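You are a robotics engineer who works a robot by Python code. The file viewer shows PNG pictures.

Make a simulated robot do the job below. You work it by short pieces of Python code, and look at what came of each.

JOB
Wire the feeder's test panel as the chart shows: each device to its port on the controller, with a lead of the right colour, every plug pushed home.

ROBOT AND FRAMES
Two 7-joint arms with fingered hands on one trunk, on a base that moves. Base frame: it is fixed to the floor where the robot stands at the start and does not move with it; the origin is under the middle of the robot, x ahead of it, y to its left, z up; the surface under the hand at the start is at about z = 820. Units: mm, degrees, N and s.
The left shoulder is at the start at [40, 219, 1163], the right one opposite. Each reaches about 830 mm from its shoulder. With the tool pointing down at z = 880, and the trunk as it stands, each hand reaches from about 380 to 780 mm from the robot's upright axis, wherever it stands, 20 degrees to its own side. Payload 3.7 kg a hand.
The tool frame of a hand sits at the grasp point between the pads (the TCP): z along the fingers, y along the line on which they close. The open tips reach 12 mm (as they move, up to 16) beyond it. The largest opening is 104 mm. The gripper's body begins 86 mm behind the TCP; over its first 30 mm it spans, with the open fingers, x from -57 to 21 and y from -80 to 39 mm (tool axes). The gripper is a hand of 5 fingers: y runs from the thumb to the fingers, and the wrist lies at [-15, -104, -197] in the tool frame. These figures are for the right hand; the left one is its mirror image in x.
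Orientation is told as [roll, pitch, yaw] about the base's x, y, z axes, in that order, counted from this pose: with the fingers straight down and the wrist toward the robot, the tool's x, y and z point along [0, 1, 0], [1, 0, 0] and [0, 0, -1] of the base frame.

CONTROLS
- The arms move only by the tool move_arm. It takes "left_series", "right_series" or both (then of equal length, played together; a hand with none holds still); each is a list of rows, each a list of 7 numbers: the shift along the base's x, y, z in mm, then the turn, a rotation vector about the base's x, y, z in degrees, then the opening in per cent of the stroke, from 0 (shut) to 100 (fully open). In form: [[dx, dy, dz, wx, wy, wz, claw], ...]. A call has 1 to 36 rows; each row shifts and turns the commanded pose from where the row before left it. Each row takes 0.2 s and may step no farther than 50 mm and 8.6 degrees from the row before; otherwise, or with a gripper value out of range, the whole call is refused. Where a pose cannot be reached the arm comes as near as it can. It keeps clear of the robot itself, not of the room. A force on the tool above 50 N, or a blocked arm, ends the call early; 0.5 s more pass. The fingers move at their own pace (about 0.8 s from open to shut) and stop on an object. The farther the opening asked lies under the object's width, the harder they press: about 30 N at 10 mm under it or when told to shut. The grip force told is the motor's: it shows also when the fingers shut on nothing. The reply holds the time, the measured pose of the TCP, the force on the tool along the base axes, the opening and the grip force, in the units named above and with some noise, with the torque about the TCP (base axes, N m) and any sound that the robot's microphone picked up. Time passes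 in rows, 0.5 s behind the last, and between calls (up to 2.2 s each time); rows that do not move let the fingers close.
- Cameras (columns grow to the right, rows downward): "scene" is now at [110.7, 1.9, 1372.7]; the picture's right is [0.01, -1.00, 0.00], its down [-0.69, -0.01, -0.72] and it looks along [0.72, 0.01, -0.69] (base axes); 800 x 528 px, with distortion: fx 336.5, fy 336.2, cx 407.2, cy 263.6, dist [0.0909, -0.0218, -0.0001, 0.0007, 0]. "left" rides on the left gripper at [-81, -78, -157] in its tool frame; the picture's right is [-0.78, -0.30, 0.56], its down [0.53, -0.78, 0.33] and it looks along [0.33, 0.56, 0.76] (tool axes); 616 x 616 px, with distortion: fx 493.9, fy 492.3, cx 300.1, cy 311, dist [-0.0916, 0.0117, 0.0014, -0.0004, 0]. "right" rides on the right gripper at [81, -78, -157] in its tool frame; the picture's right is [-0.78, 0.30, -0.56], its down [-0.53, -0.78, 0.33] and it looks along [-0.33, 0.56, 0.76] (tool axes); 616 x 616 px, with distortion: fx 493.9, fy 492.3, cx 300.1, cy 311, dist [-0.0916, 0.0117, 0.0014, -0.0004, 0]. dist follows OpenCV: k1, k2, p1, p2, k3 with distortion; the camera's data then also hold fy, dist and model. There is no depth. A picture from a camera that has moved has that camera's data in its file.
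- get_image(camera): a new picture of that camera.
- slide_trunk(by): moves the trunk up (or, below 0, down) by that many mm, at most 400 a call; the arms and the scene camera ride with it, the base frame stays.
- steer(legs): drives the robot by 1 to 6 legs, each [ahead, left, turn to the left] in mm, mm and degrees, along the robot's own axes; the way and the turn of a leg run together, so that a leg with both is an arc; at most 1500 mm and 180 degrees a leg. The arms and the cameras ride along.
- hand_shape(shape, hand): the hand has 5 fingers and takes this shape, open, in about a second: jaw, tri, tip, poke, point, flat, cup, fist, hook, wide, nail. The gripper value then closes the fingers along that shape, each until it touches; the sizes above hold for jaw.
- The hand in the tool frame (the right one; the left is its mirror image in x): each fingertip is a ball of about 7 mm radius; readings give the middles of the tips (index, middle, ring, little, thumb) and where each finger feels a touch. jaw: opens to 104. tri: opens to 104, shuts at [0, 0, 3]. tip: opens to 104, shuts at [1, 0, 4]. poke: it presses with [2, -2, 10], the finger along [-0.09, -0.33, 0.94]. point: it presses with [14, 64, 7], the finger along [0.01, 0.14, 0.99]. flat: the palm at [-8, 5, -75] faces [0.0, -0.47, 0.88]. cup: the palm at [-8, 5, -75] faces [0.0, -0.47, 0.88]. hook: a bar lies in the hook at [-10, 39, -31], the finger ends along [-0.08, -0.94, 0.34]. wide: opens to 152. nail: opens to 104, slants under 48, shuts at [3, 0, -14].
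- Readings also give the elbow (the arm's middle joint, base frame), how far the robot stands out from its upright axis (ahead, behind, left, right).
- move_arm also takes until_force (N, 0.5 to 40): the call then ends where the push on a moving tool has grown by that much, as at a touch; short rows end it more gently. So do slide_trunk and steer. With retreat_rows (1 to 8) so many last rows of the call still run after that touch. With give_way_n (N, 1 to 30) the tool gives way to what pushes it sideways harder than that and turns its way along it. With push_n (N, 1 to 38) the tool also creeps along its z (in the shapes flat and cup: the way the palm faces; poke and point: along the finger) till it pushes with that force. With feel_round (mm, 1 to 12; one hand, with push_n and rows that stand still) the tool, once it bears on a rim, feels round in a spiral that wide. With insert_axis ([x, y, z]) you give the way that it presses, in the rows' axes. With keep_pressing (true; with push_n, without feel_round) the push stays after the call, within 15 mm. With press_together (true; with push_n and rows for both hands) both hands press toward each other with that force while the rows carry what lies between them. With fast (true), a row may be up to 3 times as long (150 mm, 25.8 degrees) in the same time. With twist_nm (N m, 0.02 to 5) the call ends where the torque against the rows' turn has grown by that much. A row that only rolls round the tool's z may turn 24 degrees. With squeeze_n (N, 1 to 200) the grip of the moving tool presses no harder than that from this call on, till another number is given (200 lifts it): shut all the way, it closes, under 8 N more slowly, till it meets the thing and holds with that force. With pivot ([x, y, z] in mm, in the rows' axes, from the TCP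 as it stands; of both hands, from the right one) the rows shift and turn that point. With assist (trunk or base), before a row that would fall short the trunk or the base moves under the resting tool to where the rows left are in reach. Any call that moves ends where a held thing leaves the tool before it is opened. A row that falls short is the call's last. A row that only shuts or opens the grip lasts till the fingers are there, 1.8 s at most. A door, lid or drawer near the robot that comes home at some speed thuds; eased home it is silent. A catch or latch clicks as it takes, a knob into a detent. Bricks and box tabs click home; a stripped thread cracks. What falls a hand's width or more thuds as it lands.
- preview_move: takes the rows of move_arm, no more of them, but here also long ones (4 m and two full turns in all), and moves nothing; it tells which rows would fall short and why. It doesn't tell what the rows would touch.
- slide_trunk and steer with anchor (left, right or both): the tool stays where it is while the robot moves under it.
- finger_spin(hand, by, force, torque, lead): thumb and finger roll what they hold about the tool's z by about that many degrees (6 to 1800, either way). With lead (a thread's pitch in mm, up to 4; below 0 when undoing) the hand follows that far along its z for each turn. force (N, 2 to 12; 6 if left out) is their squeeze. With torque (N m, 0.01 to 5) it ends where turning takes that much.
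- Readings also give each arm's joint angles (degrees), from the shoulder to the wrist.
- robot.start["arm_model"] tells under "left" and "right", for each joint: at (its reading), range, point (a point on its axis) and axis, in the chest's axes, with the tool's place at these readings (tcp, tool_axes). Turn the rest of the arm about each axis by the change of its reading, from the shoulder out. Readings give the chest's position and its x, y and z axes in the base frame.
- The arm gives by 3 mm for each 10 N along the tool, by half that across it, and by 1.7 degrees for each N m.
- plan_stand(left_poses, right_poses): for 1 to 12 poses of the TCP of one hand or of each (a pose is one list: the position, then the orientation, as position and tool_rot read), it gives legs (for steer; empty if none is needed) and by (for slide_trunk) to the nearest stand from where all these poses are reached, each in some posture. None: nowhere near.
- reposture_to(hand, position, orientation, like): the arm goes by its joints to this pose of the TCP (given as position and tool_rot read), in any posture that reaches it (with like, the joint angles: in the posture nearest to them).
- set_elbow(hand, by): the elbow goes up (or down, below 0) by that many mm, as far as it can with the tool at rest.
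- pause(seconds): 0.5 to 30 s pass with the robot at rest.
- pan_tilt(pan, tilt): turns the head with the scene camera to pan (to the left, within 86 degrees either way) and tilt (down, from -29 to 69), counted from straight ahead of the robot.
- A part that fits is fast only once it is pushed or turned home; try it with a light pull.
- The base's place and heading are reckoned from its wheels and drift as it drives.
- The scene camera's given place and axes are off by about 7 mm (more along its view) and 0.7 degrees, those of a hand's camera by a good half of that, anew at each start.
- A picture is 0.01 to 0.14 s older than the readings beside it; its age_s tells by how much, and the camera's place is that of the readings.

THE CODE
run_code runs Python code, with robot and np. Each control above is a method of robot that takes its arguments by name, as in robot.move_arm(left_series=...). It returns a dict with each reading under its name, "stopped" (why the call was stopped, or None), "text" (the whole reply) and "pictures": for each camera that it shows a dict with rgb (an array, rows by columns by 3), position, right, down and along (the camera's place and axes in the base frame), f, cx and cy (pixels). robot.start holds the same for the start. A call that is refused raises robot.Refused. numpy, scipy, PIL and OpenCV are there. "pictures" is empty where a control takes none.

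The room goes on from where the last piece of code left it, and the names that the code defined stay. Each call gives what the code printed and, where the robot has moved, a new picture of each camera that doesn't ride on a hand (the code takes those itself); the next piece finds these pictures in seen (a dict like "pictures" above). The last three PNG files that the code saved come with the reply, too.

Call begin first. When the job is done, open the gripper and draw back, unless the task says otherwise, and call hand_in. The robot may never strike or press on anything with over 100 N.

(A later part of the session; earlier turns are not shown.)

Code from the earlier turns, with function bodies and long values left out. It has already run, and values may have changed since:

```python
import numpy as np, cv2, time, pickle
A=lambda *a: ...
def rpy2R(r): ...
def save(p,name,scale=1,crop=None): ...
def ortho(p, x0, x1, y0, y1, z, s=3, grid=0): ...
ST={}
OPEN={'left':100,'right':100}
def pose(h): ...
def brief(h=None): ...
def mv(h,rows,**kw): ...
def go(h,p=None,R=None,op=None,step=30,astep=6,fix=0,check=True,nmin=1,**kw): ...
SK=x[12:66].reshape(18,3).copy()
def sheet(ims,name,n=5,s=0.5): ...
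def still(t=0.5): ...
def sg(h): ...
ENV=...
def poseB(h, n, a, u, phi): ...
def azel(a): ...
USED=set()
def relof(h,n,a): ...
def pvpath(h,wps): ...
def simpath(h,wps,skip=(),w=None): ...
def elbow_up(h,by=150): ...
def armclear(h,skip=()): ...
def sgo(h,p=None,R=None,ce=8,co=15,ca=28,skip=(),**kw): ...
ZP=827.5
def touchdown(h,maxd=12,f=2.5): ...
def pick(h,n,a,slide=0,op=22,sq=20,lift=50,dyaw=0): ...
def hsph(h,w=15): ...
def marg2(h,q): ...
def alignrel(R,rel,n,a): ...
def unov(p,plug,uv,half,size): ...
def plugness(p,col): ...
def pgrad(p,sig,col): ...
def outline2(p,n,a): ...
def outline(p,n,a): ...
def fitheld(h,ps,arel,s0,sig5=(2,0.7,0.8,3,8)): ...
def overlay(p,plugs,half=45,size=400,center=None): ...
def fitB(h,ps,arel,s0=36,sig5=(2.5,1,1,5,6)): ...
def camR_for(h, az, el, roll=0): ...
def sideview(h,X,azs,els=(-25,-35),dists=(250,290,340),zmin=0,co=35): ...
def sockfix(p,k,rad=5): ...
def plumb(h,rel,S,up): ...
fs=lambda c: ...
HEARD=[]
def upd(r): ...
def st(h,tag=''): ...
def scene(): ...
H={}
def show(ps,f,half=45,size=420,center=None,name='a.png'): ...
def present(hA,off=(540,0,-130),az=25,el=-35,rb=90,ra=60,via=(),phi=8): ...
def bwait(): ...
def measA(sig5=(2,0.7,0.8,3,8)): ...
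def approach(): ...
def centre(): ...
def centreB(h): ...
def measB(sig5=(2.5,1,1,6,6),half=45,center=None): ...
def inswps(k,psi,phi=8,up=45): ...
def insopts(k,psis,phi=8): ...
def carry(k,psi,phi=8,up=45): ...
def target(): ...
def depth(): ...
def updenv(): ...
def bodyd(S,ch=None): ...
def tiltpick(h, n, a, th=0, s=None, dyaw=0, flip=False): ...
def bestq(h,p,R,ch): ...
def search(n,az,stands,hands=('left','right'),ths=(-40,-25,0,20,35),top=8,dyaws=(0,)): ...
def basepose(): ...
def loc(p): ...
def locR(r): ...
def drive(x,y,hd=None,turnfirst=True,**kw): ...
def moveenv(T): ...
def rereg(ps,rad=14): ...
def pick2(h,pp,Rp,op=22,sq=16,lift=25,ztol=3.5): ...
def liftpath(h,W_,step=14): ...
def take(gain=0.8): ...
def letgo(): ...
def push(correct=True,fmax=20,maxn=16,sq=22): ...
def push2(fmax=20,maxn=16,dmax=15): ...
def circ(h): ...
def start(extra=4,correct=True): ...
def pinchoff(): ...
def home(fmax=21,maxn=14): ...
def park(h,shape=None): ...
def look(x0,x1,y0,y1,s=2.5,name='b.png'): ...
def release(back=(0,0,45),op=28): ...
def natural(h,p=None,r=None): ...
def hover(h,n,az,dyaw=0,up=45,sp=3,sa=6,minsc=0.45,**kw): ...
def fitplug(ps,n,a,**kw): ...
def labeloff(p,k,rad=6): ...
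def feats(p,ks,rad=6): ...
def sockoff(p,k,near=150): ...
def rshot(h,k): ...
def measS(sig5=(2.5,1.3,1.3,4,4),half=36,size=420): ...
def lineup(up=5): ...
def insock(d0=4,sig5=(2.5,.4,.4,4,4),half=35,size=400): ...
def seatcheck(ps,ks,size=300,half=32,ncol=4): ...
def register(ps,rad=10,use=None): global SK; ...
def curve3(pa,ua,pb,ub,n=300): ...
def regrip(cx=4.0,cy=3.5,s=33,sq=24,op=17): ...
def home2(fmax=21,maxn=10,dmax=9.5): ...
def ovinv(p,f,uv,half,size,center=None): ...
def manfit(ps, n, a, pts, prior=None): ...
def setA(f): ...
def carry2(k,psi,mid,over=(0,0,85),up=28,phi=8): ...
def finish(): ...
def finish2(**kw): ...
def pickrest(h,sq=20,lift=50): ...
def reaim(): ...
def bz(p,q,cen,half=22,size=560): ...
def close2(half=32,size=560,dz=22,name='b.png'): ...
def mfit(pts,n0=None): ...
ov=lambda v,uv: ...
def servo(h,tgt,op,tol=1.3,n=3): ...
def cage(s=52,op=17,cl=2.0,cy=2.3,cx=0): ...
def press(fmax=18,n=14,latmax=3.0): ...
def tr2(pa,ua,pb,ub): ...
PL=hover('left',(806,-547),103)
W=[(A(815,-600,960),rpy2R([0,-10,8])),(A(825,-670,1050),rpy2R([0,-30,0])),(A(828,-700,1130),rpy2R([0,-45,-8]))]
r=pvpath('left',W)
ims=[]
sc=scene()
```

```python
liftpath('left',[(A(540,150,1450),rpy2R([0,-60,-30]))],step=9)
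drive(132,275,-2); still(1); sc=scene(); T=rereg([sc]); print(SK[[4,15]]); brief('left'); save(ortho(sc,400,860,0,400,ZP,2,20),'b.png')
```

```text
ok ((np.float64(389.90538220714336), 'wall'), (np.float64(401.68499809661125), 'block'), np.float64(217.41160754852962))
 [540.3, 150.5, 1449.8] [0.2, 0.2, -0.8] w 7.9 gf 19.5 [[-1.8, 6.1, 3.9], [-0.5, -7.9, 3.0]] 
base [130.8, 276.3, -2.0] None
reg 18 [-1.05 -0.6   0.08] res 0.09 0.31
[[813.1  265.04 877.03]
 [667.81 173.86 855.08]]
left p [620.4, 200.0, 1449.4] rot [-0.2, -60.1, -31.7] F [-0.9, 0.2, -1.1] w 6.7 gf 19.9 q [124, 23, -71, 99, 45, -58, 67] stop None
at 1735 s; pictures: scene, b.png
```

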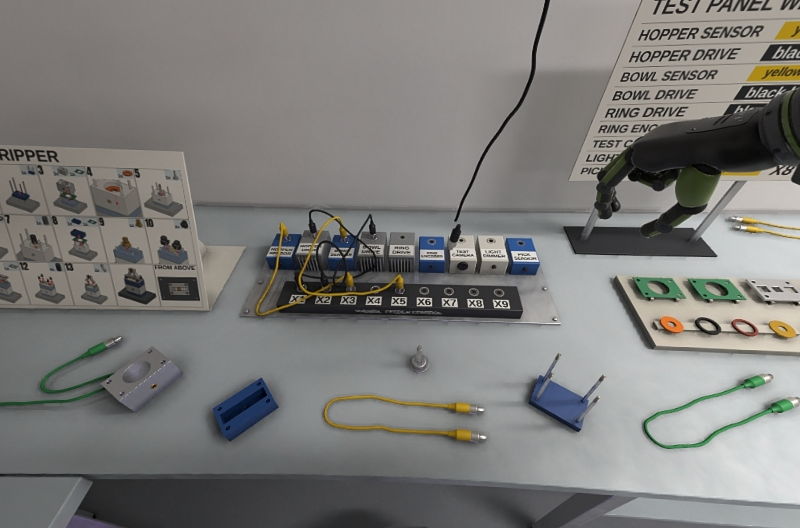

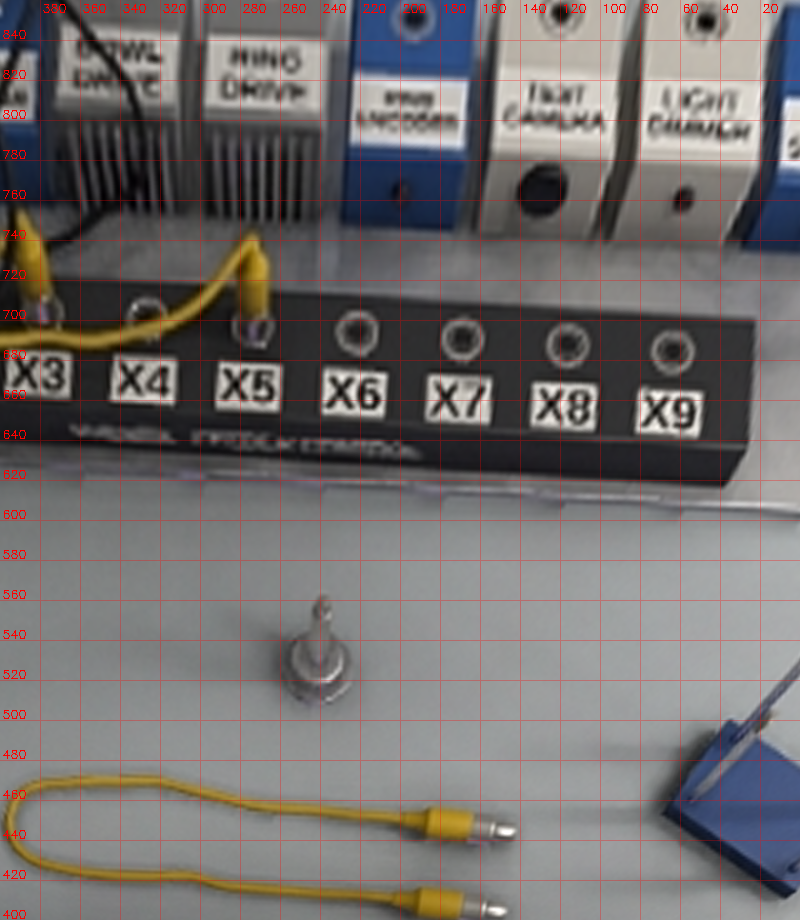

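```python
W=[(A(590,180,1400),rpy2R([0,-56,-34])),(A(590,180,1305),rpy2R([0,-50,-38])),(A(590,195,1265),rpy2R([0,-45,-40])),(A(605,250,1200),rpy2R([0,-35,-42]))]
print(pvpath('left',W),simpath('left',W))
liftpath('left',W[:1],step=8); still(3); liftpath('left',W[1:2],step=8); still(1); s1=scene(); liftpath('left',W[2:],step=6); still()
sc=look(440,720,0,360,2)
```

```text
ok ((np.float64(285.6467870355605), 'plug13'), (np.float64(319.8562299371618), 'alu'), np.float64(161.6894779503493))
ok ((np.float64(366.4571819340838), 'chart'), (np.float64(347.7182344944514), 'block'), np.float64(186.79397494058057))
 [590.7, 178.4, 1399.9] [0.6, -0.6, -0.1] w 6.8 gf 20.2 [[-0.5, 6.5, 3.8], [-2.1, -7.3, 3.3]] 
ok ((np.float64(343.5467909792674), 'chart'), (np.float64(336.50109142061797), 'block'), np.float64(161.74160254188106))
 [589.6, 180.9, 1306.8] [-0.2, -1.0, -0.4] w 7.4 gf 20.0 [[-1.2, 7.5, 4.6], [-2.0, -7.8, 3.4]] 
ok ((np.float64(285.492270868042), 'plug13'), (np.float64(320.0172024290466), 'alu'), np.float64(164.20095244912417))
 [590.0, 195.3, 1265.2] [-0.4, 0.2, 0.1] w 7.4 gf 20.0 [[-1.1, 6.1, 3.7], [-3.0, -7.5, 3.2]] 
 [605.0, 248.1, 1198.2] [0.1, 0.1, -0.1] w 7.4 gf 20.1 [[-2.6, 6.6, 3.6], [-2.1, -6.8, 2.6]]
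at 1758 s; pictures: scene, b.png
```

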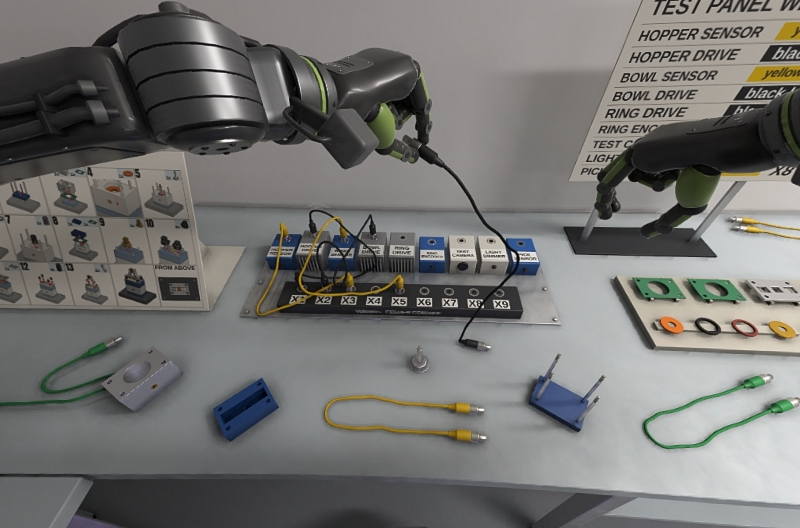

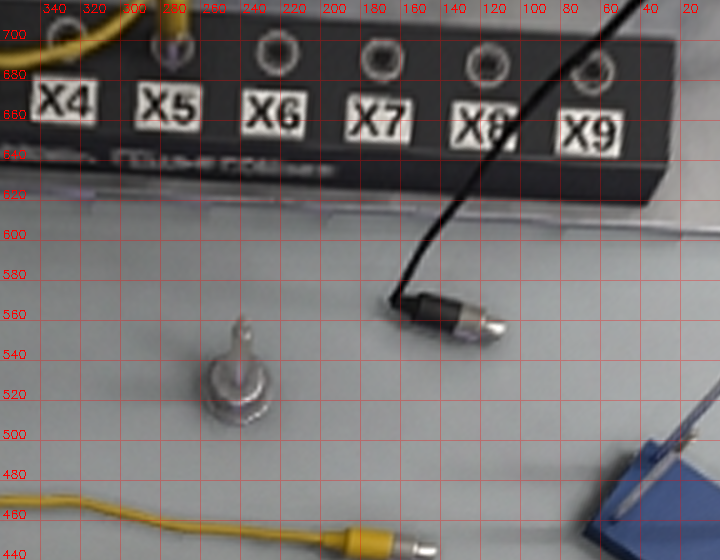

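```python
ENV['cab']=(A(740,440,905),A(80,110,50),np.eye(3))
present('left'); measA(sig5=(2,0.7,0.8,4,14)); st('left')
```

```text
inA [17.02 -0.53 -1.2 ] [ 0.94  0.07 -0.33] 0.45 off [ 0.16 -0.3  -0.61] inB [65.64 -1.64 44.83] [-0.45  0.1   0.89]
inA [16.39 -0.62 -4.28] [ 0.89  0.05 -0.45] 0.54 off [ 0.03 -0.23 -0.64] inB [66.32 -2.51 46.01] [-0.54  0.17  0.82]
 [660.0, 258.8, 1045.0] [0.57, -0.02, -0.26] w 7.4 gf 19.6 [[-2.0, 5.9, 3.9], [-1.1, -8.1, 2.7]]
at 1765 s; pictures: scene, a.png
```

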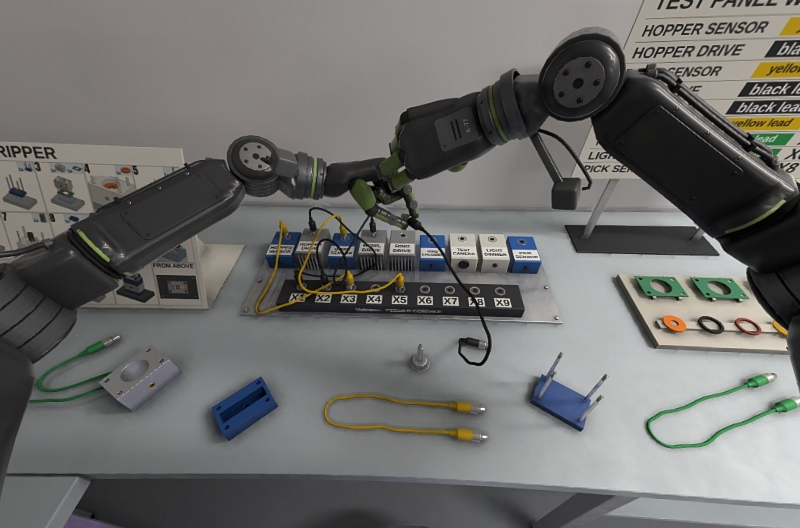

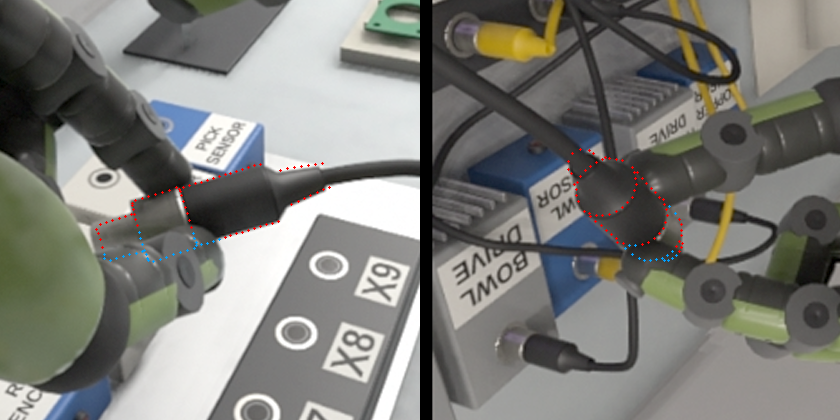

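```python
pB,RB=poseB('right',H['n'],H['a'],H['u'],H['phi']); print(azel(H['a']),simpath('right',[(pB+H['u']*25-RB[:,2]*8,RB),(pB,RB)]),pvpath('right',[(pB+H['u']*25-RB[:,2]*8,RB),(pB,RB)]))
me,ma,mo=simpath('right',[(pB+H['u']*25-RB[:,2]*8,RB),(pB,RB)])
if ma[0]<70: print(elbow_up('right',80))
me,ma,mo=simpath('right',[(pB+H['u']*25-RB[:,2]*8,RB),(pB,RB)])
if ma[0]>45 and me[0]>15: approach(); print(armclear('right'))
```

```text
[33.8 -9.6] ((np.float64(52.997362653442266), 'posts'), (np.float64(90.94123805856808), 'posts'), np.float64(4.26441072081283)) ok
inA [16.13 -0.83 -4.31] [ 0.91  0.05 -0.41] 0.42 off [ 0.01  0.14 -0.9 ] inB [-1.54 -0.16  4.67] [-0.1  -0.02  0.99]
(np.float64(90.10804801579135), 'posts')
at 1769 s; pictures: scene, a.png
```

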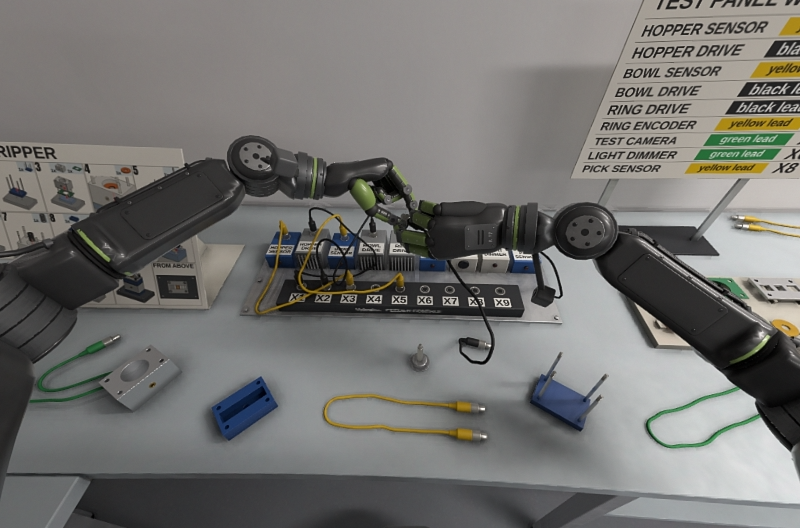

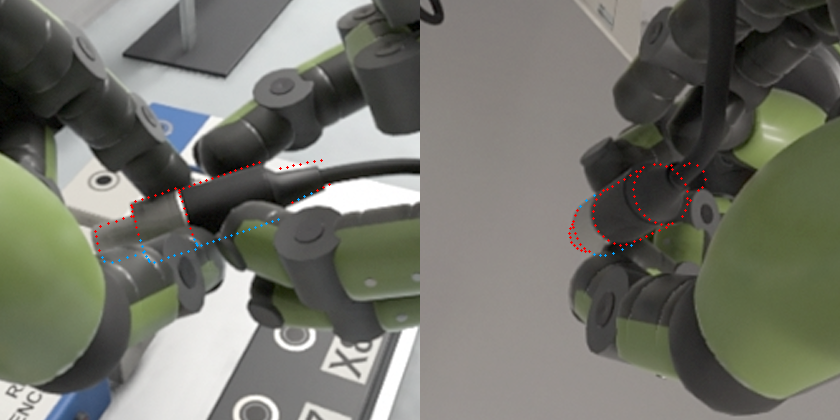

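```python
take(); insopts(4,[0,20,40])
```

```text
6% [640.5, 245.6, 1045.5] [0.44, -1.19, -0.11] w 10.1 gf 10.2 [[6.1, 6.0, 3.4], [-3.8, 6.3, 7.1], [-0.4, -7.3, 1.9]] 
    [[8.5, 10.0, 4.2], [-9.2, 8.7, 3.0], [1.3, -12.0, 1.0]]
2.5% [640.7, 245.7, 1045.4] [-0.05, -1.33, 0.26] w 9.0 gf 14.2 [[6.6, 7.2, 2.8], [-5.7, 5.2, 7.1], [-0.5, -6.1, 1.6]] 
    [[7.7, 10.1, 3.8], [-9.7, 7.9, 2.8], [0.8, -9.7, 2.1]]
alone [640.4, 246.0, 1045.7] [-0.1, -0.1, 0.0] w 8.8 gf 12.7 [[5.9, 6.1, 3.5], [-4.9, 4.6, 5.8], [-0.7, -5.9, 3.3]] 
    [[8.5, 9.7, 4.8], [-8.9, 8.1, 2.8], [-0.2, -10.6, 1.9]]
inB [-0.34 -2.85 39.72] [-0.02 -0.1   0.99] 0.54 off [ 1.08 -0.31  1.29]
0 hand 44 plug3 arm -29 posts other 9 ok
20 hand 37 plug3 arm 20 posts other 40 ok
40 hand 31 plug3 arm 73 posts other 86 ok
at 1779 s; pictures: scene, a.png
```

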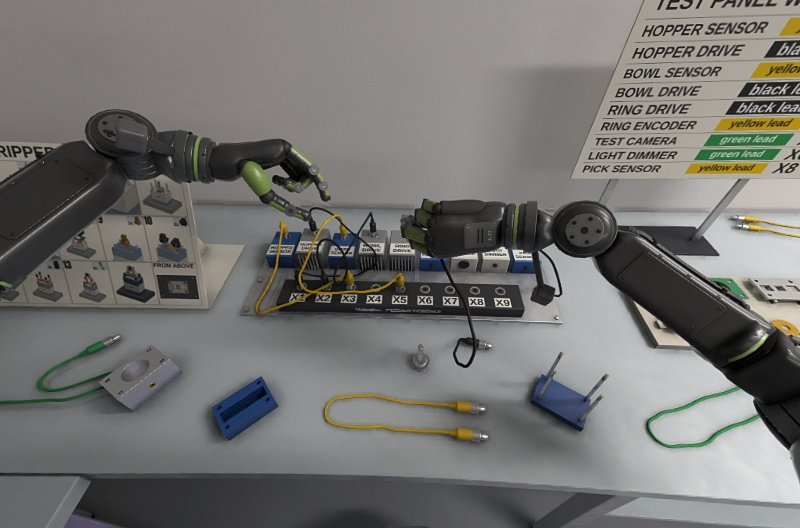

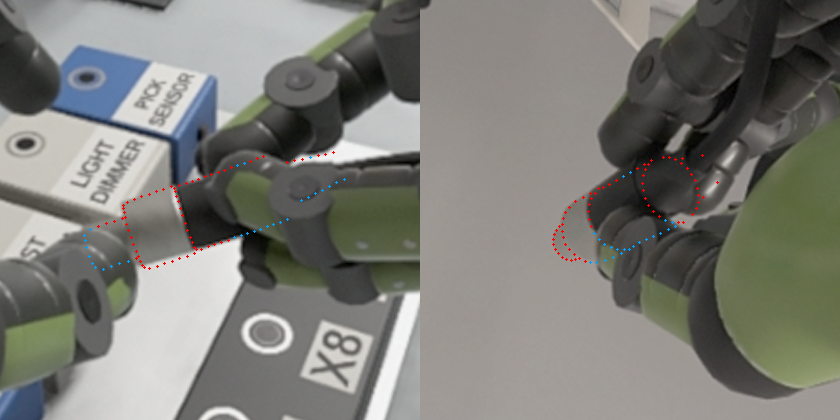

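```python
print(elbow_up('right',120))
carry2(4,35,(710,240,1050))
sideview('left',SK[4]+A(0,0,30),[-55,-40,-25,-70],els=(-25,-35,-45),zmin=935,dists=(290,340,400)); measS(half=55,size=500); print(armclear('right'))
```

```text
120.60000000000002
ok ((np.float64(40.62404848612211), 'cab'), (np.float64(147.10750001068726), 'posts'), np.float64(76.2939196849599))
 [812.0, 264.5, 944.5] [-0.4, 0.6, 0.1] w 5.7 gf 6.7 [[6.5, 5.6, 3.2], [-4.6, 5.7, 5.7], [0.1, -6.3, 2.6]] 
view 340 -55 -25 25
reg [-0.39 -0.56] 6 [-1.14 -0.19] 3 inB [-0.26 -0.53 41.62] [-0.04 -0.01  1.  ] 0.45 nose-sock [ 3.78  0.99 25.81] axis [ 0.09  0.04 -1.  ]
(np.float64(84.18806889526473), 'posts')
at 1796 s; pictures: scene, a.png
```

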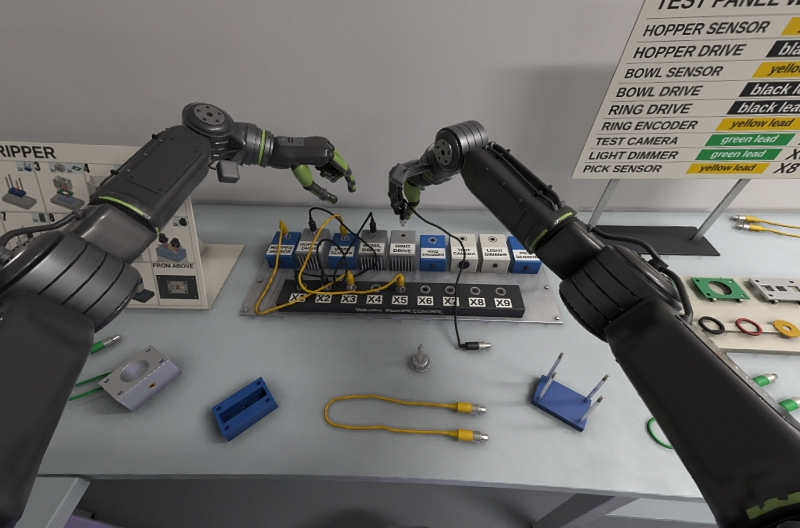

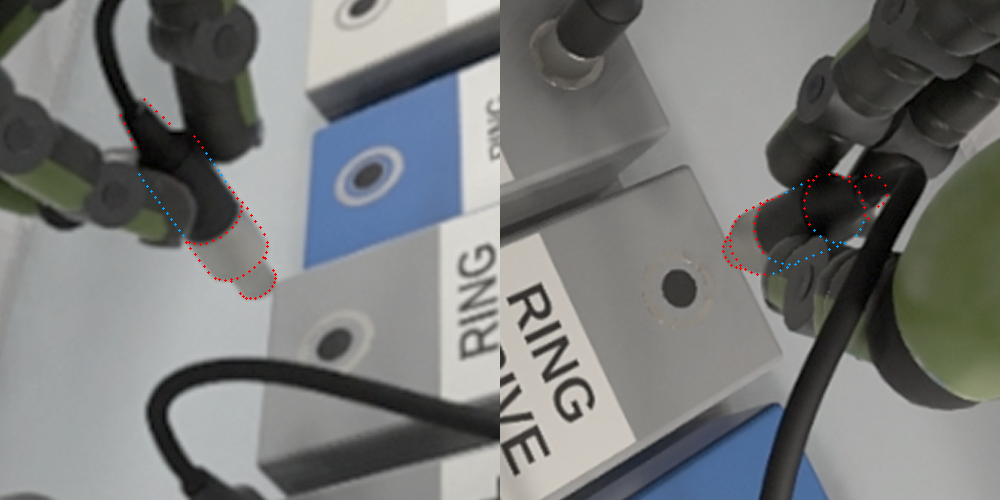

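```python
lineup()
```

```text
reg [-0.41 -0.51] 5 [-0.99  0.06] 3 inB [-1.08 -0.7  43.22] [-0.05 -0.    1.  ] 0.39 nose-sock [-1.11  1.05  5.23] axis [ 0.01 -0.   -1.  ]
 [811.5, 265.6, 925.5] [-0.31, -0.06, -0.45] w 2.6 gf 1.3 [[6.2, 5.4, 3.8], [-5.2, 3.5, 4.7], [0.1, -7.2, 3.8]]
at 1799 s; pictures: scene, a.png
```

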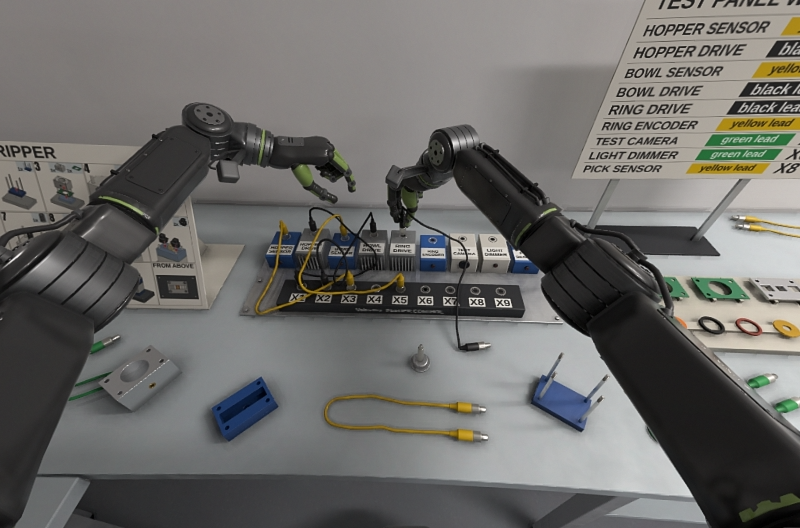

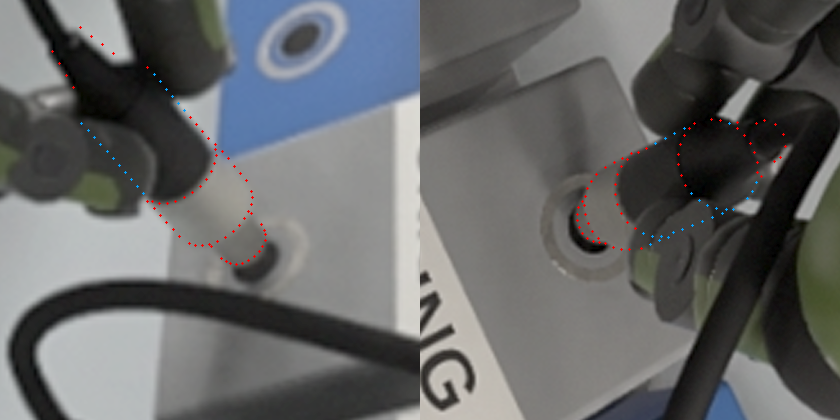

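```python
src='''
def regrip(cx=4.7,cy=3.5,s=34,sq=22,op=17):
    hB=H['hB']; F=A(ST.get(hB+'_mean force',ST[hB+'_wrist_force'])); n=int(np.clip((F[2]-2)*0.5,0,9))
    if n: mv(hB,[[0,0,1,0,0,0,OPEN[hB]]]*n)
    mv(hB,[[0,0,0,0,0,0,op]]*3); d0=H['d']; insock(d0=d0); H['d']=float(np.clip(H['d'],d0-0.8,d0+0.8)); p,R=pose(hB)
    lean=-A(H['ax'][0],H['ax'][1],0)*(s-H['d'])
    tgt=H['S']+A(0,0,s-H['d'])+lean*0.4-R@A(cx*sg(hB),cy,3.5)
    servo(hB,tgt,op,tol=1.2); st(hB,'placed'); print('   tgt',tgt)
    mv(hB,[[0,0,0,0,0,0,0]]*3,squeeze_n=sq); st(hB,'shut'); print('   ',A(ST[hB+'_fingertips'])[[0,1,4]].tolist())
    close2(half=36,dz=25,size=460)
def home2(fmax=19,maxn=12,dmax=11.5):
    hB=H['hB']; Z=[0]*7; h0=len(HEARD); log=[]
    H['relB']=relof(hB,H['S']+A(0,0,-H['d']),A(0,0,-1))
    for i in range(maxn):
        F=A(ST.get(hB+'_mean force',ST[hB+'_wrist_force'])); d=depth(); ft=A(ST[hB+'_fingertips'])
        log.append('%.1f:%s g%.0f t%.0f'%(d,F.round().astype(int).tolist(),ST[hB+'_gripper_force'],ft[4,1]))
        snapped=any('snap' in str(h[1]) for h in HEARD[h0:])
        if (snapped and F[2]>14) or F[2]>fmax or d>(15 if snapped else dmax) or np.hypot(F[0],F[1])>5.5: break
        lat=np.clip(F[:2]*0.15*(np.abs(F[:2])>1.5),-.5,.5)
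        s=1.8 if F[2]<9 else 1.0
        mv(hB,[[lat[0]/2,lat[1]/2,-s,0,0,0,0]]*2+[Z,Z])
        if ST['stopped']: print(ST['stopped']); break
    print(' '.join(log)); st(hB)
    snapped=any('snap' in str(h[1]) for h in HEARD[h0:]); print('SNAP' if snapped else 'no snap')
    if not snapped: close2(half=36,dz=25,size=460)
    return snapped
'''
open('lib27.py','a').write(src); exec(src)
start()
if H['d']>2.5 and H['ax'][2]<-0.985: regrip()
```

```text
1.5:[-0.4, -0.2, -0.4] 3.9:[-0.0, -0.2, 1.0] 5.7:[-0.5, -0.2, 2.8] 5.8:[0.1, 0.0, 3.9] 8.2:[-0.1, -0.2, 4.0] 9.5:[0.1, -0.1, 3.7]
 [813.6, 263.4, 910.8] [0.06, -0.12, 3.66] w 2.7 gf 1.5 [[5.3, 5.1, 4.5], [-5.1, 3.9, 3.9], [-0.7, -7.4, 4.7]] 
in socket: depth 3.3 axis [ 0.01 -0.   -1.  ] 0.35 5 3
in socket: depth 3.1 axis [ 0.02 -0.01 -1.  ] 0.57 5 3
placed [812.3, 261.2, 910.4] [0.8, -0.2, -0.3] w 16.0 gf 0.1 [] 
   tgt [812.39 260.86 911.2 ]
shut [811.7, 261.6, 908.3] [-0.17, 0.3, 0.17] w 4.7 gf 15.5 [[7.0, 10.7, 4.7], [-4.2, 0.7, -0.2], [-0.5, -3.1, 1.3]] 
    [[9.6, 13.4, 4.6], [-9.8, 0.0, -0.3], [-0.8, -8.1, 2.6]]
at 1810 s; pictures: scene, a.png, b.png
```

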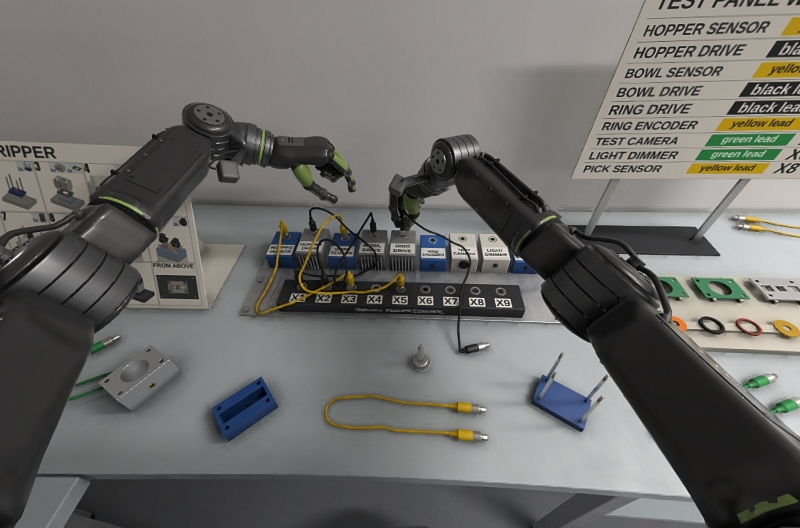

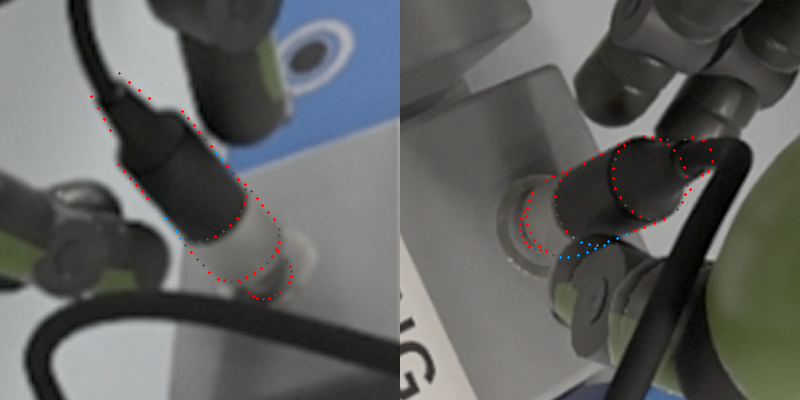

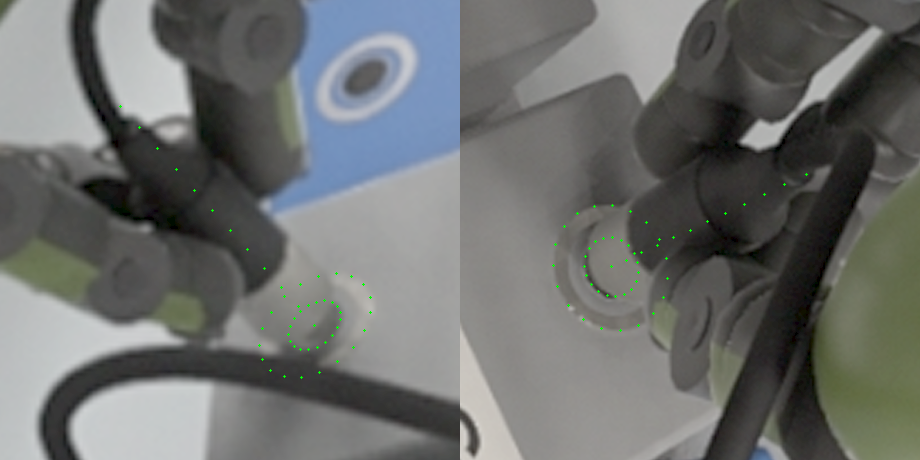

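```python
ok=home2()
```

```text
3.1:[0, 0, 0] g16 t-8 3.9:[-2, 0, 4] g22 t-5 5.4:[-2, 1, 7] g22 t-4 5.4:[-2, 1, 11] g22 t-4 5.4:[-2, 1, 13] g22 t-4 7.8:[-3, 1, 15] g22 t-4 8.3:[-3, 0, 16] g22 t-4 9.1:[-3, 0, 17] g22 t-4 9.8:[-4, -1, 19] g22 t-4 10.9:[-4, 0, 19] g22 t-4
 [808.9, 262.7, 900.4] [-4.3, -0.02, 19.4] w 1.4 gf 22.1 [[4.6, 9.6, 4.6], [-8.6, 0.2, -0.3], [-3.0, 0.1, 1.6]] 
no snap
at 1818 s; pictures: scene, b.png
```

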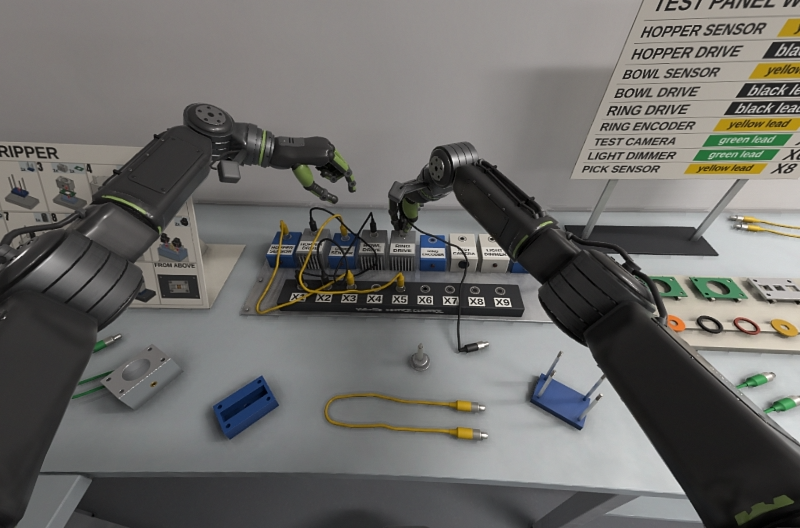

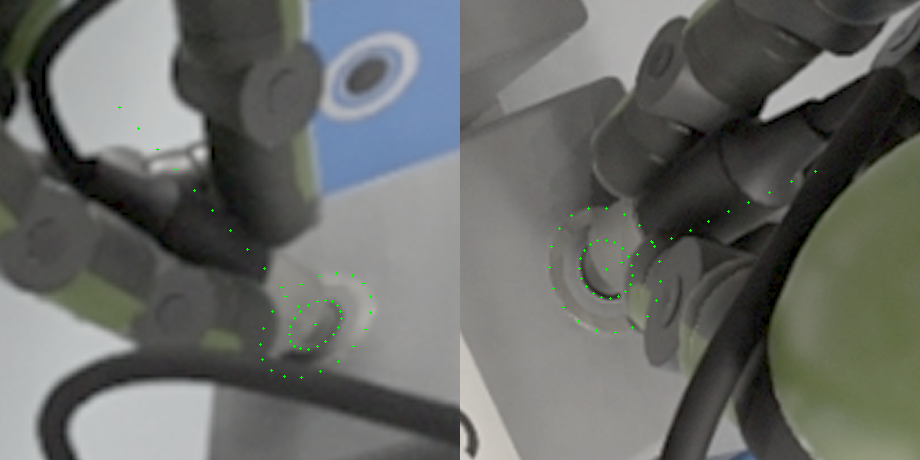

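```python
hB='right'; mv(hB,[[0,0,1.3,0,0,0,0]]*7+[[0]*7]*2); st(hB)
mv(hB,[[0,0,0,0,0,0,16]]*3); still(1); st(hB); print(A(ST[hB+'_fingertips'])[[0,1,4]].tolist())
insock(d0=4,sig5=(2,.4,.4,6,6)); close2(half=36,dz=25,size=460)
```

```text
[808.4, 262.2, 900.9] [-2.73, 2.35, 8.67] w 1.3 gf 22.5 [[4.9, 11.1, 4.7], [-8.4, 0.0, 1.3], [-2.5, -0.3, 2.5]] 
 [808.1, 264.6, 901.3] [0.12, 0.02, -0.08] w 15.8 gf 0.0 [] 
[[9.1, 16.1, 4.2], [-9.6, 15.9, 3.6], [-0.8, -16.2, 3.3]]
in socket: depth 3.1 axis [ 0.03 -0.09 -1.  ] 0.56 4 3
at 1824 s; pictures: scene, a.png, b.png
```

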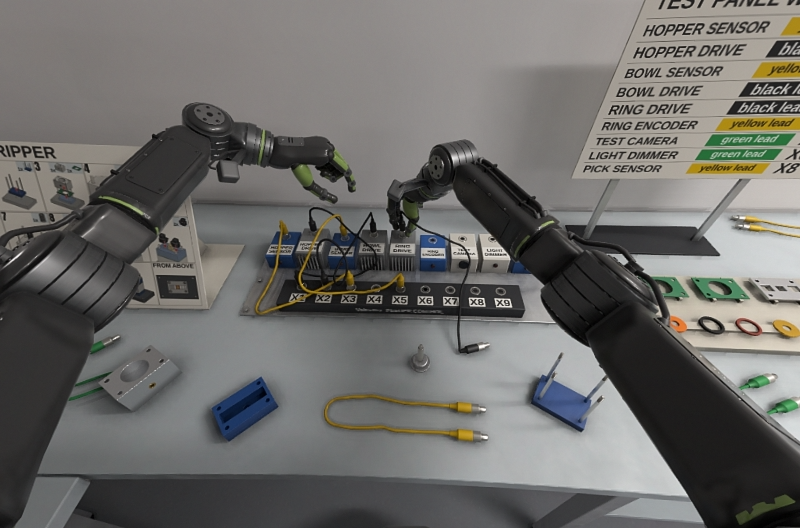

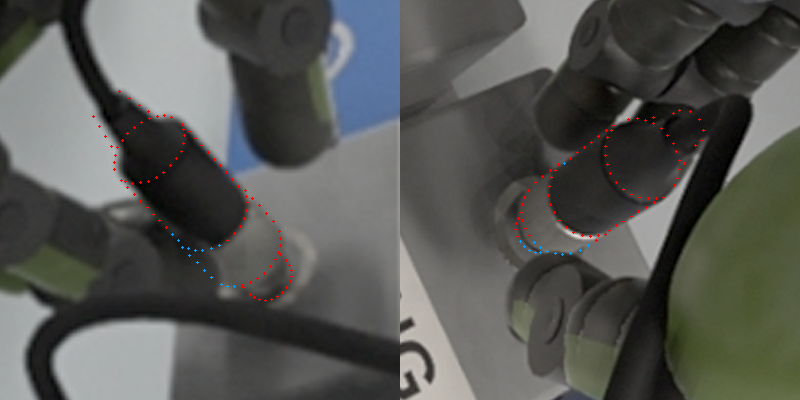

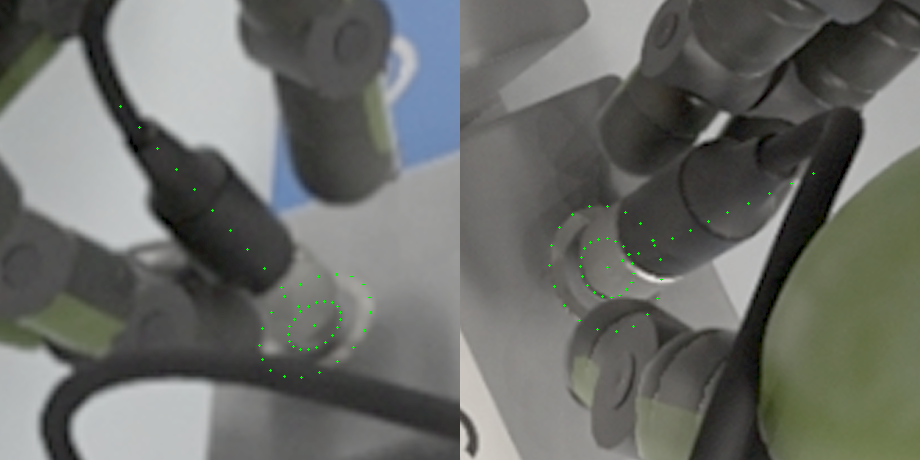

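```python
src='''
def fork(s=53.5,op=16):
    hB=H['hB']; Z=[0,0,0,0,0,0,op]; ft=A(ST[hB+'_fingertips']); yf=7+op*0.52+0.3; cy=yf-5.6
    p,R=pose(hB); lean=-A(H['ax'][0],H['ax'][1],0)*(s-2); B=H['S']+A(0,0,s-H['d'])+lean
    t1=B-R@A(0,cy-6,3.8); servo(hB,A(p[0],p[1],t1[2]),op,n=1); servo(hB,t1,op,tol=1.5,n=2)
    t2=B-R@A(0,cy+0.7,3.8); servo(hB,t2,op,tol=1.0,n=2); st(hB,'at boot')
    for i in range(7):
        mv(hB,[[0,0,-0.9,0,0,0,op]]*2+[Z,Z])
        if hB+'_mean force' not in ST: still()
        if ST[hB+'_mean force'][2]>2.0: break
    st(hB,'on shoulder'); H['lean']=lean
def upright(gain=1.0):
    hB=H['hB']; op=OPEN[hB]; Z=[0,0,0,0,0,0,op]; insock(d0=H['d'],sig5=(1,.4,.4,5,5)); d=A(H['ax'][0],H['ax'][1],0)*48*gain
    if np.linalg.norm(d)>1.2:
        n=int(np.ceil(np.linalg.norm(d)/1.2)); mv(hB,[[*(d/n),0,0,0,op]]*n+[Z,Z])
        if hB+'_mean force' not in ST: still()
        st(hB,'moved %s'%d.round(1))
    close2(half=36,dz=25,size=460)
'''
open('lib27.py','a').write(src); exec(src)
fork(); insock(d0=H['d'],sig5=(1,.4,.4,5,5)); close2(half=36,dz=25,size=460)
```

```text
at boot [801.9, 262.7, 931.0] [0.3, -0.4, -0.2] w 17.3 gf 0.1 [] 
on shoulder [802.5, 262.9, 920.8] [0.62, 0.02, 0.76] w 15.9 gf 0.1 [[-5.5, 11.5, 4.6]] 
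in socket: depth 3.4 axis [ 0.12  0.03 -0.99] 0.42 2 3
at 1835 s; pictures: scene, a.png, b.png
```

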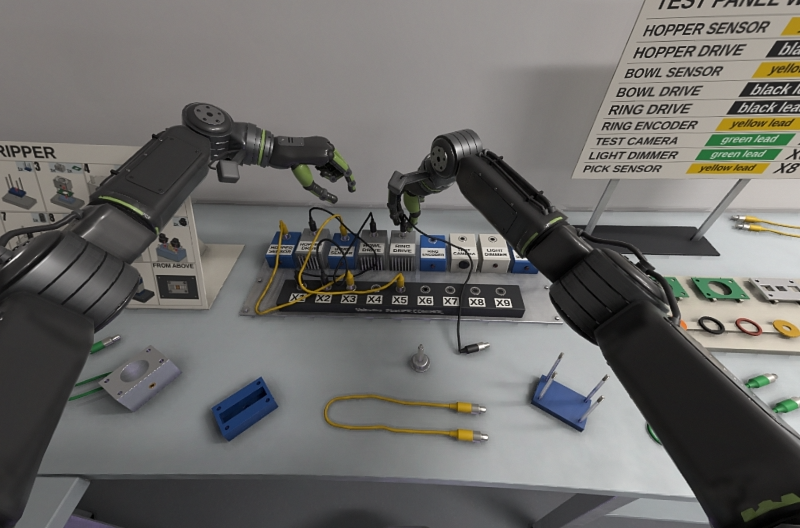

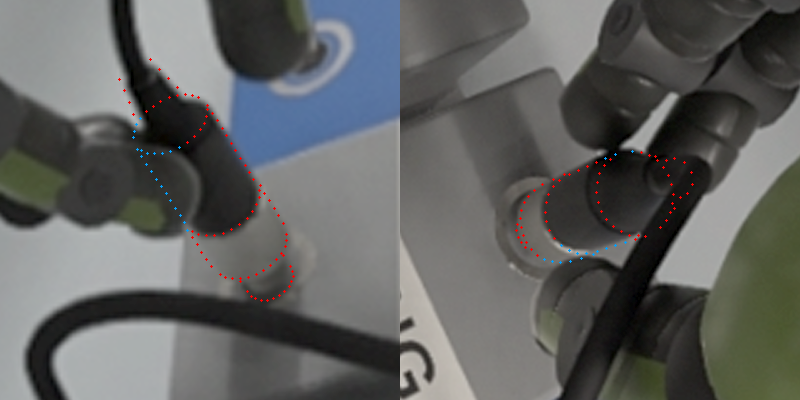

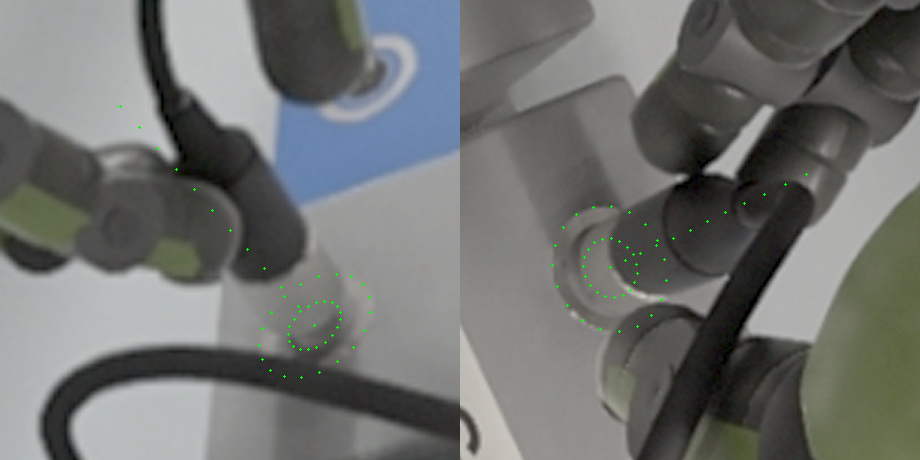

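```python
src='''
def cone(s=47,op=16,cl=2.0,cy=2.0,cx=0,lf=0.5):
    hB=H['hB']; p,R=pose(hB); lean=-A(H['ax'][0],H['ax'][1],0)*(s-2)
    B=H['S']+A(0,0,s-H['d']); tgt=B+lean*lf-R@A(cx*sg(hB),cy,3.5)
    servo(hB,tgt,op,tol=1.0); st(hB,'placed'); print('   tgt',tgt)
    for o in (10,6,cl):
        mv(hB,[[0,0,0,0,0,0,o]]*2,squeeze_n=25); ft=A(ST[hB+'_fingertips'])[[0,1,4]]; st(hB,'%s%%'%o); print('   ',ft.tolist())
        if ft[2,1]>-5: print('thumb over'); break
    still(); close2(half=36,dz=25,size=460)
'''
open('lib27.py','a').write(src); exec(src)
H['d']=3.2; cone()
```

```text
placed [807.3, 263.0, 923.5] [0.7, -0.6, -0.3] w 15.9 gf 0.1 [] 
   tgt [807.49 262.93 924.29]
10% [806.2, 262.2, 923.2] [-0.13, -0.3, 0.88] w 12.8 gf 4.8 [[3.6, 7.3, 5.6], [-0.2, -4.8, 6.0]] 
    [[9.1, 10.4, 3.5], [-9.2, 12.2, 3.0], [0.4, -9.0, 1.2]]
6% [806.1, 262.2, 923.4] [-0.59, -0.18, 2.54] w 12.1 gf 4.8 [[4.5, 6.6, 6.0], [-5.0, 7.3, 4.9], [-0.1, -4.9, 6.2]] 
    [[7.5, 9.9, 3.0], [-9.2, 12.2, 3.0], [0.4, -9.0, 1.2]]
2.0% [806.1, 262.2, 923.4] [-0.23, -0.2, 2.72] w 12.1 gf 5.4 [[4.3, 7.6, 5.9], [-4.9, 6.1, 4.9], [-0.1, -5.0, 5.3]] 
    [[7.5, 9.9, 3.0], [-9.2, 12.2, 3.0], [0.4, -9.0, 1.2]]
at 1839 s; pictures: scene, b.png
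```

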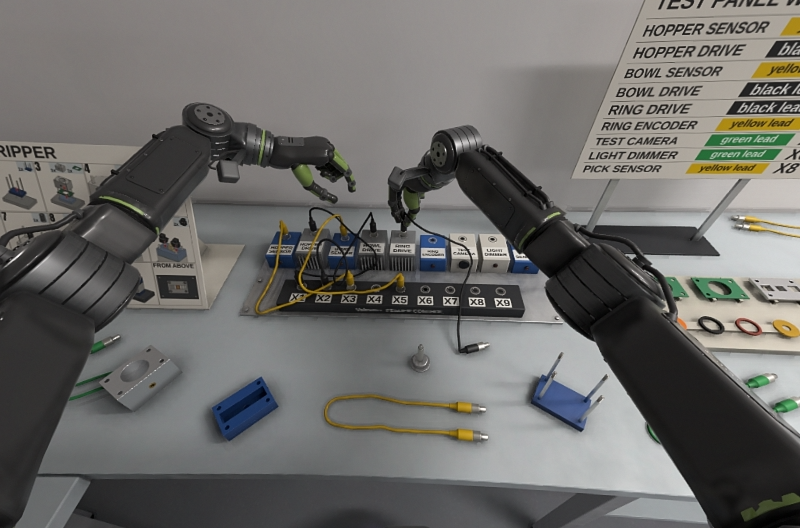

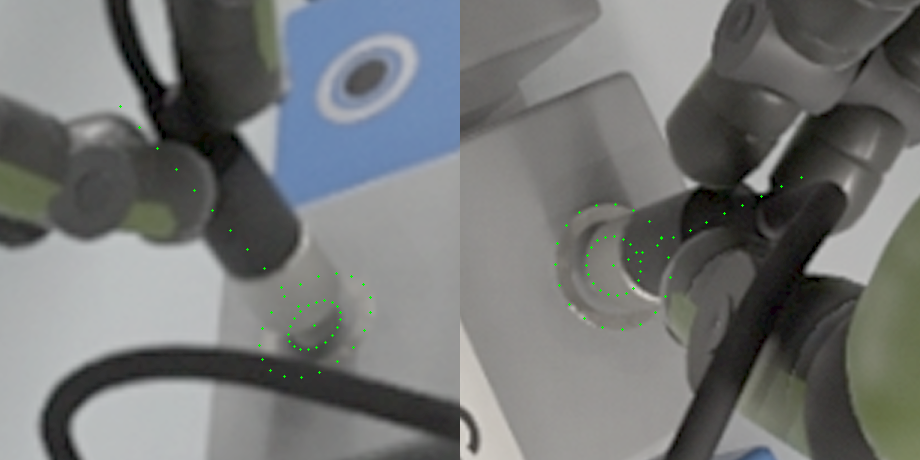

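```python
src='''
def conepush(s=47):
    hB=H['hB']; op=OPEN[hB]; p,R=pose(hB); c=p+R@centreB(hB); d=(H['S']-c)[:2]; print('off axis',-d)
    if np.linalg.norm(d)>1:
        n=int(np.ceil(np.linalg.norm(d)/1.2)); mv(hB,[[*(d/n),0,0,0,0,op]]*n+[[0,0,0,0,0,0,op]]*2)
    if hB+'_mean force' not in ST: still()
    p,R=pose(hB); print('off axis',(p+R@centreB(hB)-H['S'])[:2]); st(hB)
    ok=press(fmax=19,n=16); print('   ',A(ST[hB+'_fingertips'])[[0,1,4]].tolist()); close2(half=36,dz=25,size=460); return ok
'''
open('lib27.py','a').write(src); exec(src)
ok=conepush()
```

```text
off axis [-4.48 -1.78]
off axis [-0.09  1.12]
 [811.5, 264.5, 925.5] [-0.29, -0.08, 4.03] w 8.5 gf 5.5 [[5.6, 6.0, 7.5], [-5.2, 7.7, 8.6], [1.4, -5.6, 7.2]] 
  >> heard snap
925.2:[-0.0, -0.3, 5.0] 924.6:[-0.2, 0.0, 5.9] 924.1:[-0.0, 0.2, 8.2] 923.7:[-0.3, 0.3, 8.8] 923.4:[-0.6, 0.4, 9.8] 923.4:[-0.4, 0.1, 11.4] 918.8:[-0.9, -0.4, 10.9] 918.6:[-1.0, -0.6, 11.1] 918.4:[-1.1, -0.4, 13.2] 919.1:[-1.5, -0.8, 14.8]
 [811.2, 265.9, 919.1] [-1.5, -0.83, 14.78] w 8.7 gf 4.8 [[6.1, 4.6, 6.9], [-5.5, 7.7, 7.3], [0.1, -4.9, 6.4]] 
SNAP
    [[9.7, 7.9, 3.6], [-8.9, 9.7, 2.9], [0.1, -8.0, 1.3]]
at 1849 s; pictures: scene, b.png
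```

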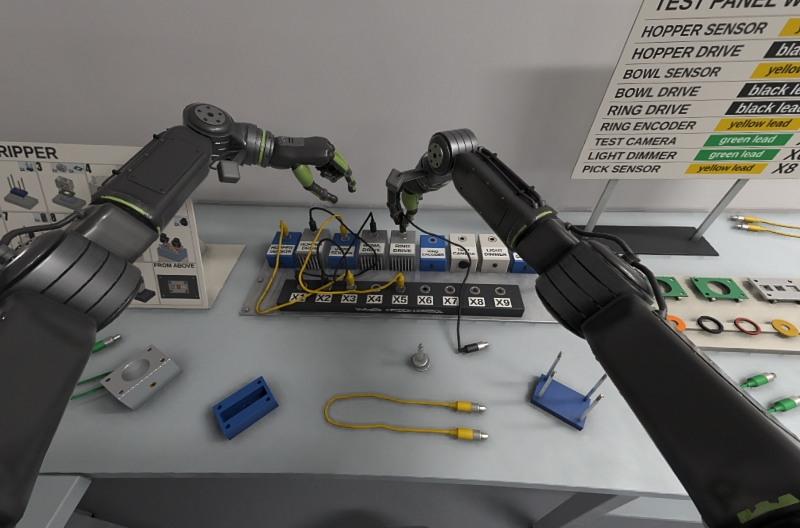

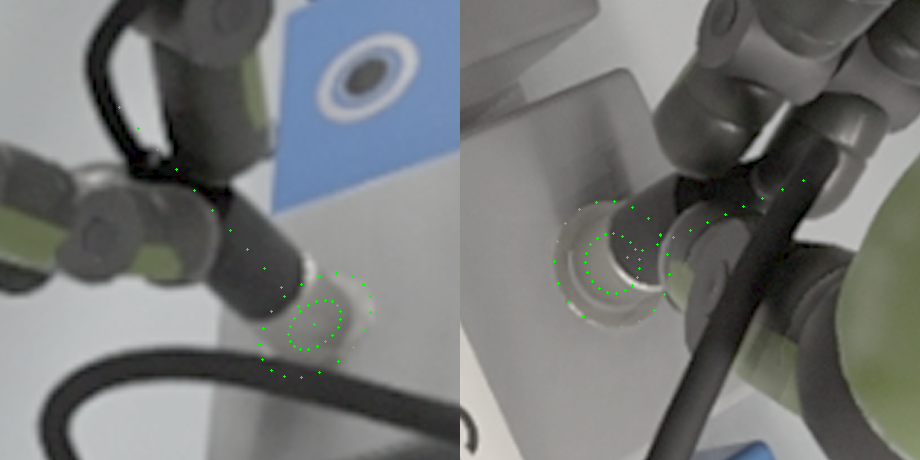

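```python
src='''
def release(back=(0,0,45),op=28):
    hB=H['hB']; F=A(ST.get(hB+'_mean force',ST[hB+'_wrist_force']))
    n=int(np.clip((F[2]-3)*0.5,0,8))
    if n: mv(hB,[[0,0,1,0,0,0,OPEN[hB]]]*n)
    mv(hB,[[0,0,0,0,0,0,op]]*2)
    p,R=pose(hB); go(hB,p+A(back),step=8,until_force=3); st(hB,'away'); still()
    USED.add(H['k']); updenv()
    insock(d0=9.5,sig5=(2,.6,.6,3,3),half=38,size=380)
def seat():
    hB=H['hB']; F=A(ST.get(hB+'_mean force',ST[hB+'_wrist_force'])); n=int(np.clip((F[2]-2)*0.5,0,9))
    if n: mv(hB,[[0,0,1,0,0,0,OPEN[hB]]]*n)
    mv(hB,[[0,0,0,0,0,0,15]]*3); d0=H['d']; insock(d0=d0); H['d']=float(np.clip(H['d'],2.8,4.8)); cone(op=15)
    t=ST.get(hB+'_touch') or [None]*5
    if not(t[0] and t[1] and t[4]): print('cage incomplete'); return False
    return conepush()
'''
open('lib27.py','a').write(src); exec(src)
release(back=(0,-12,45))
p,R=pose('right'); sgo('right',p+A(-20,-10,70),step=12,ce=0)
park('left','tri'); park('right','tip'); sc=look(460,760,0,340,2.3)
```

```text
away [810.7, 252.3, 957.4] [0.5, 0.3, 0.0] w 30.3 gf 0.0 [] 
in socket: depth 9.1 axis [ 0.   -0.04 -1.  ] 0.62 5 3
at 1870 s; pictures: scene, a.png, b.png
```

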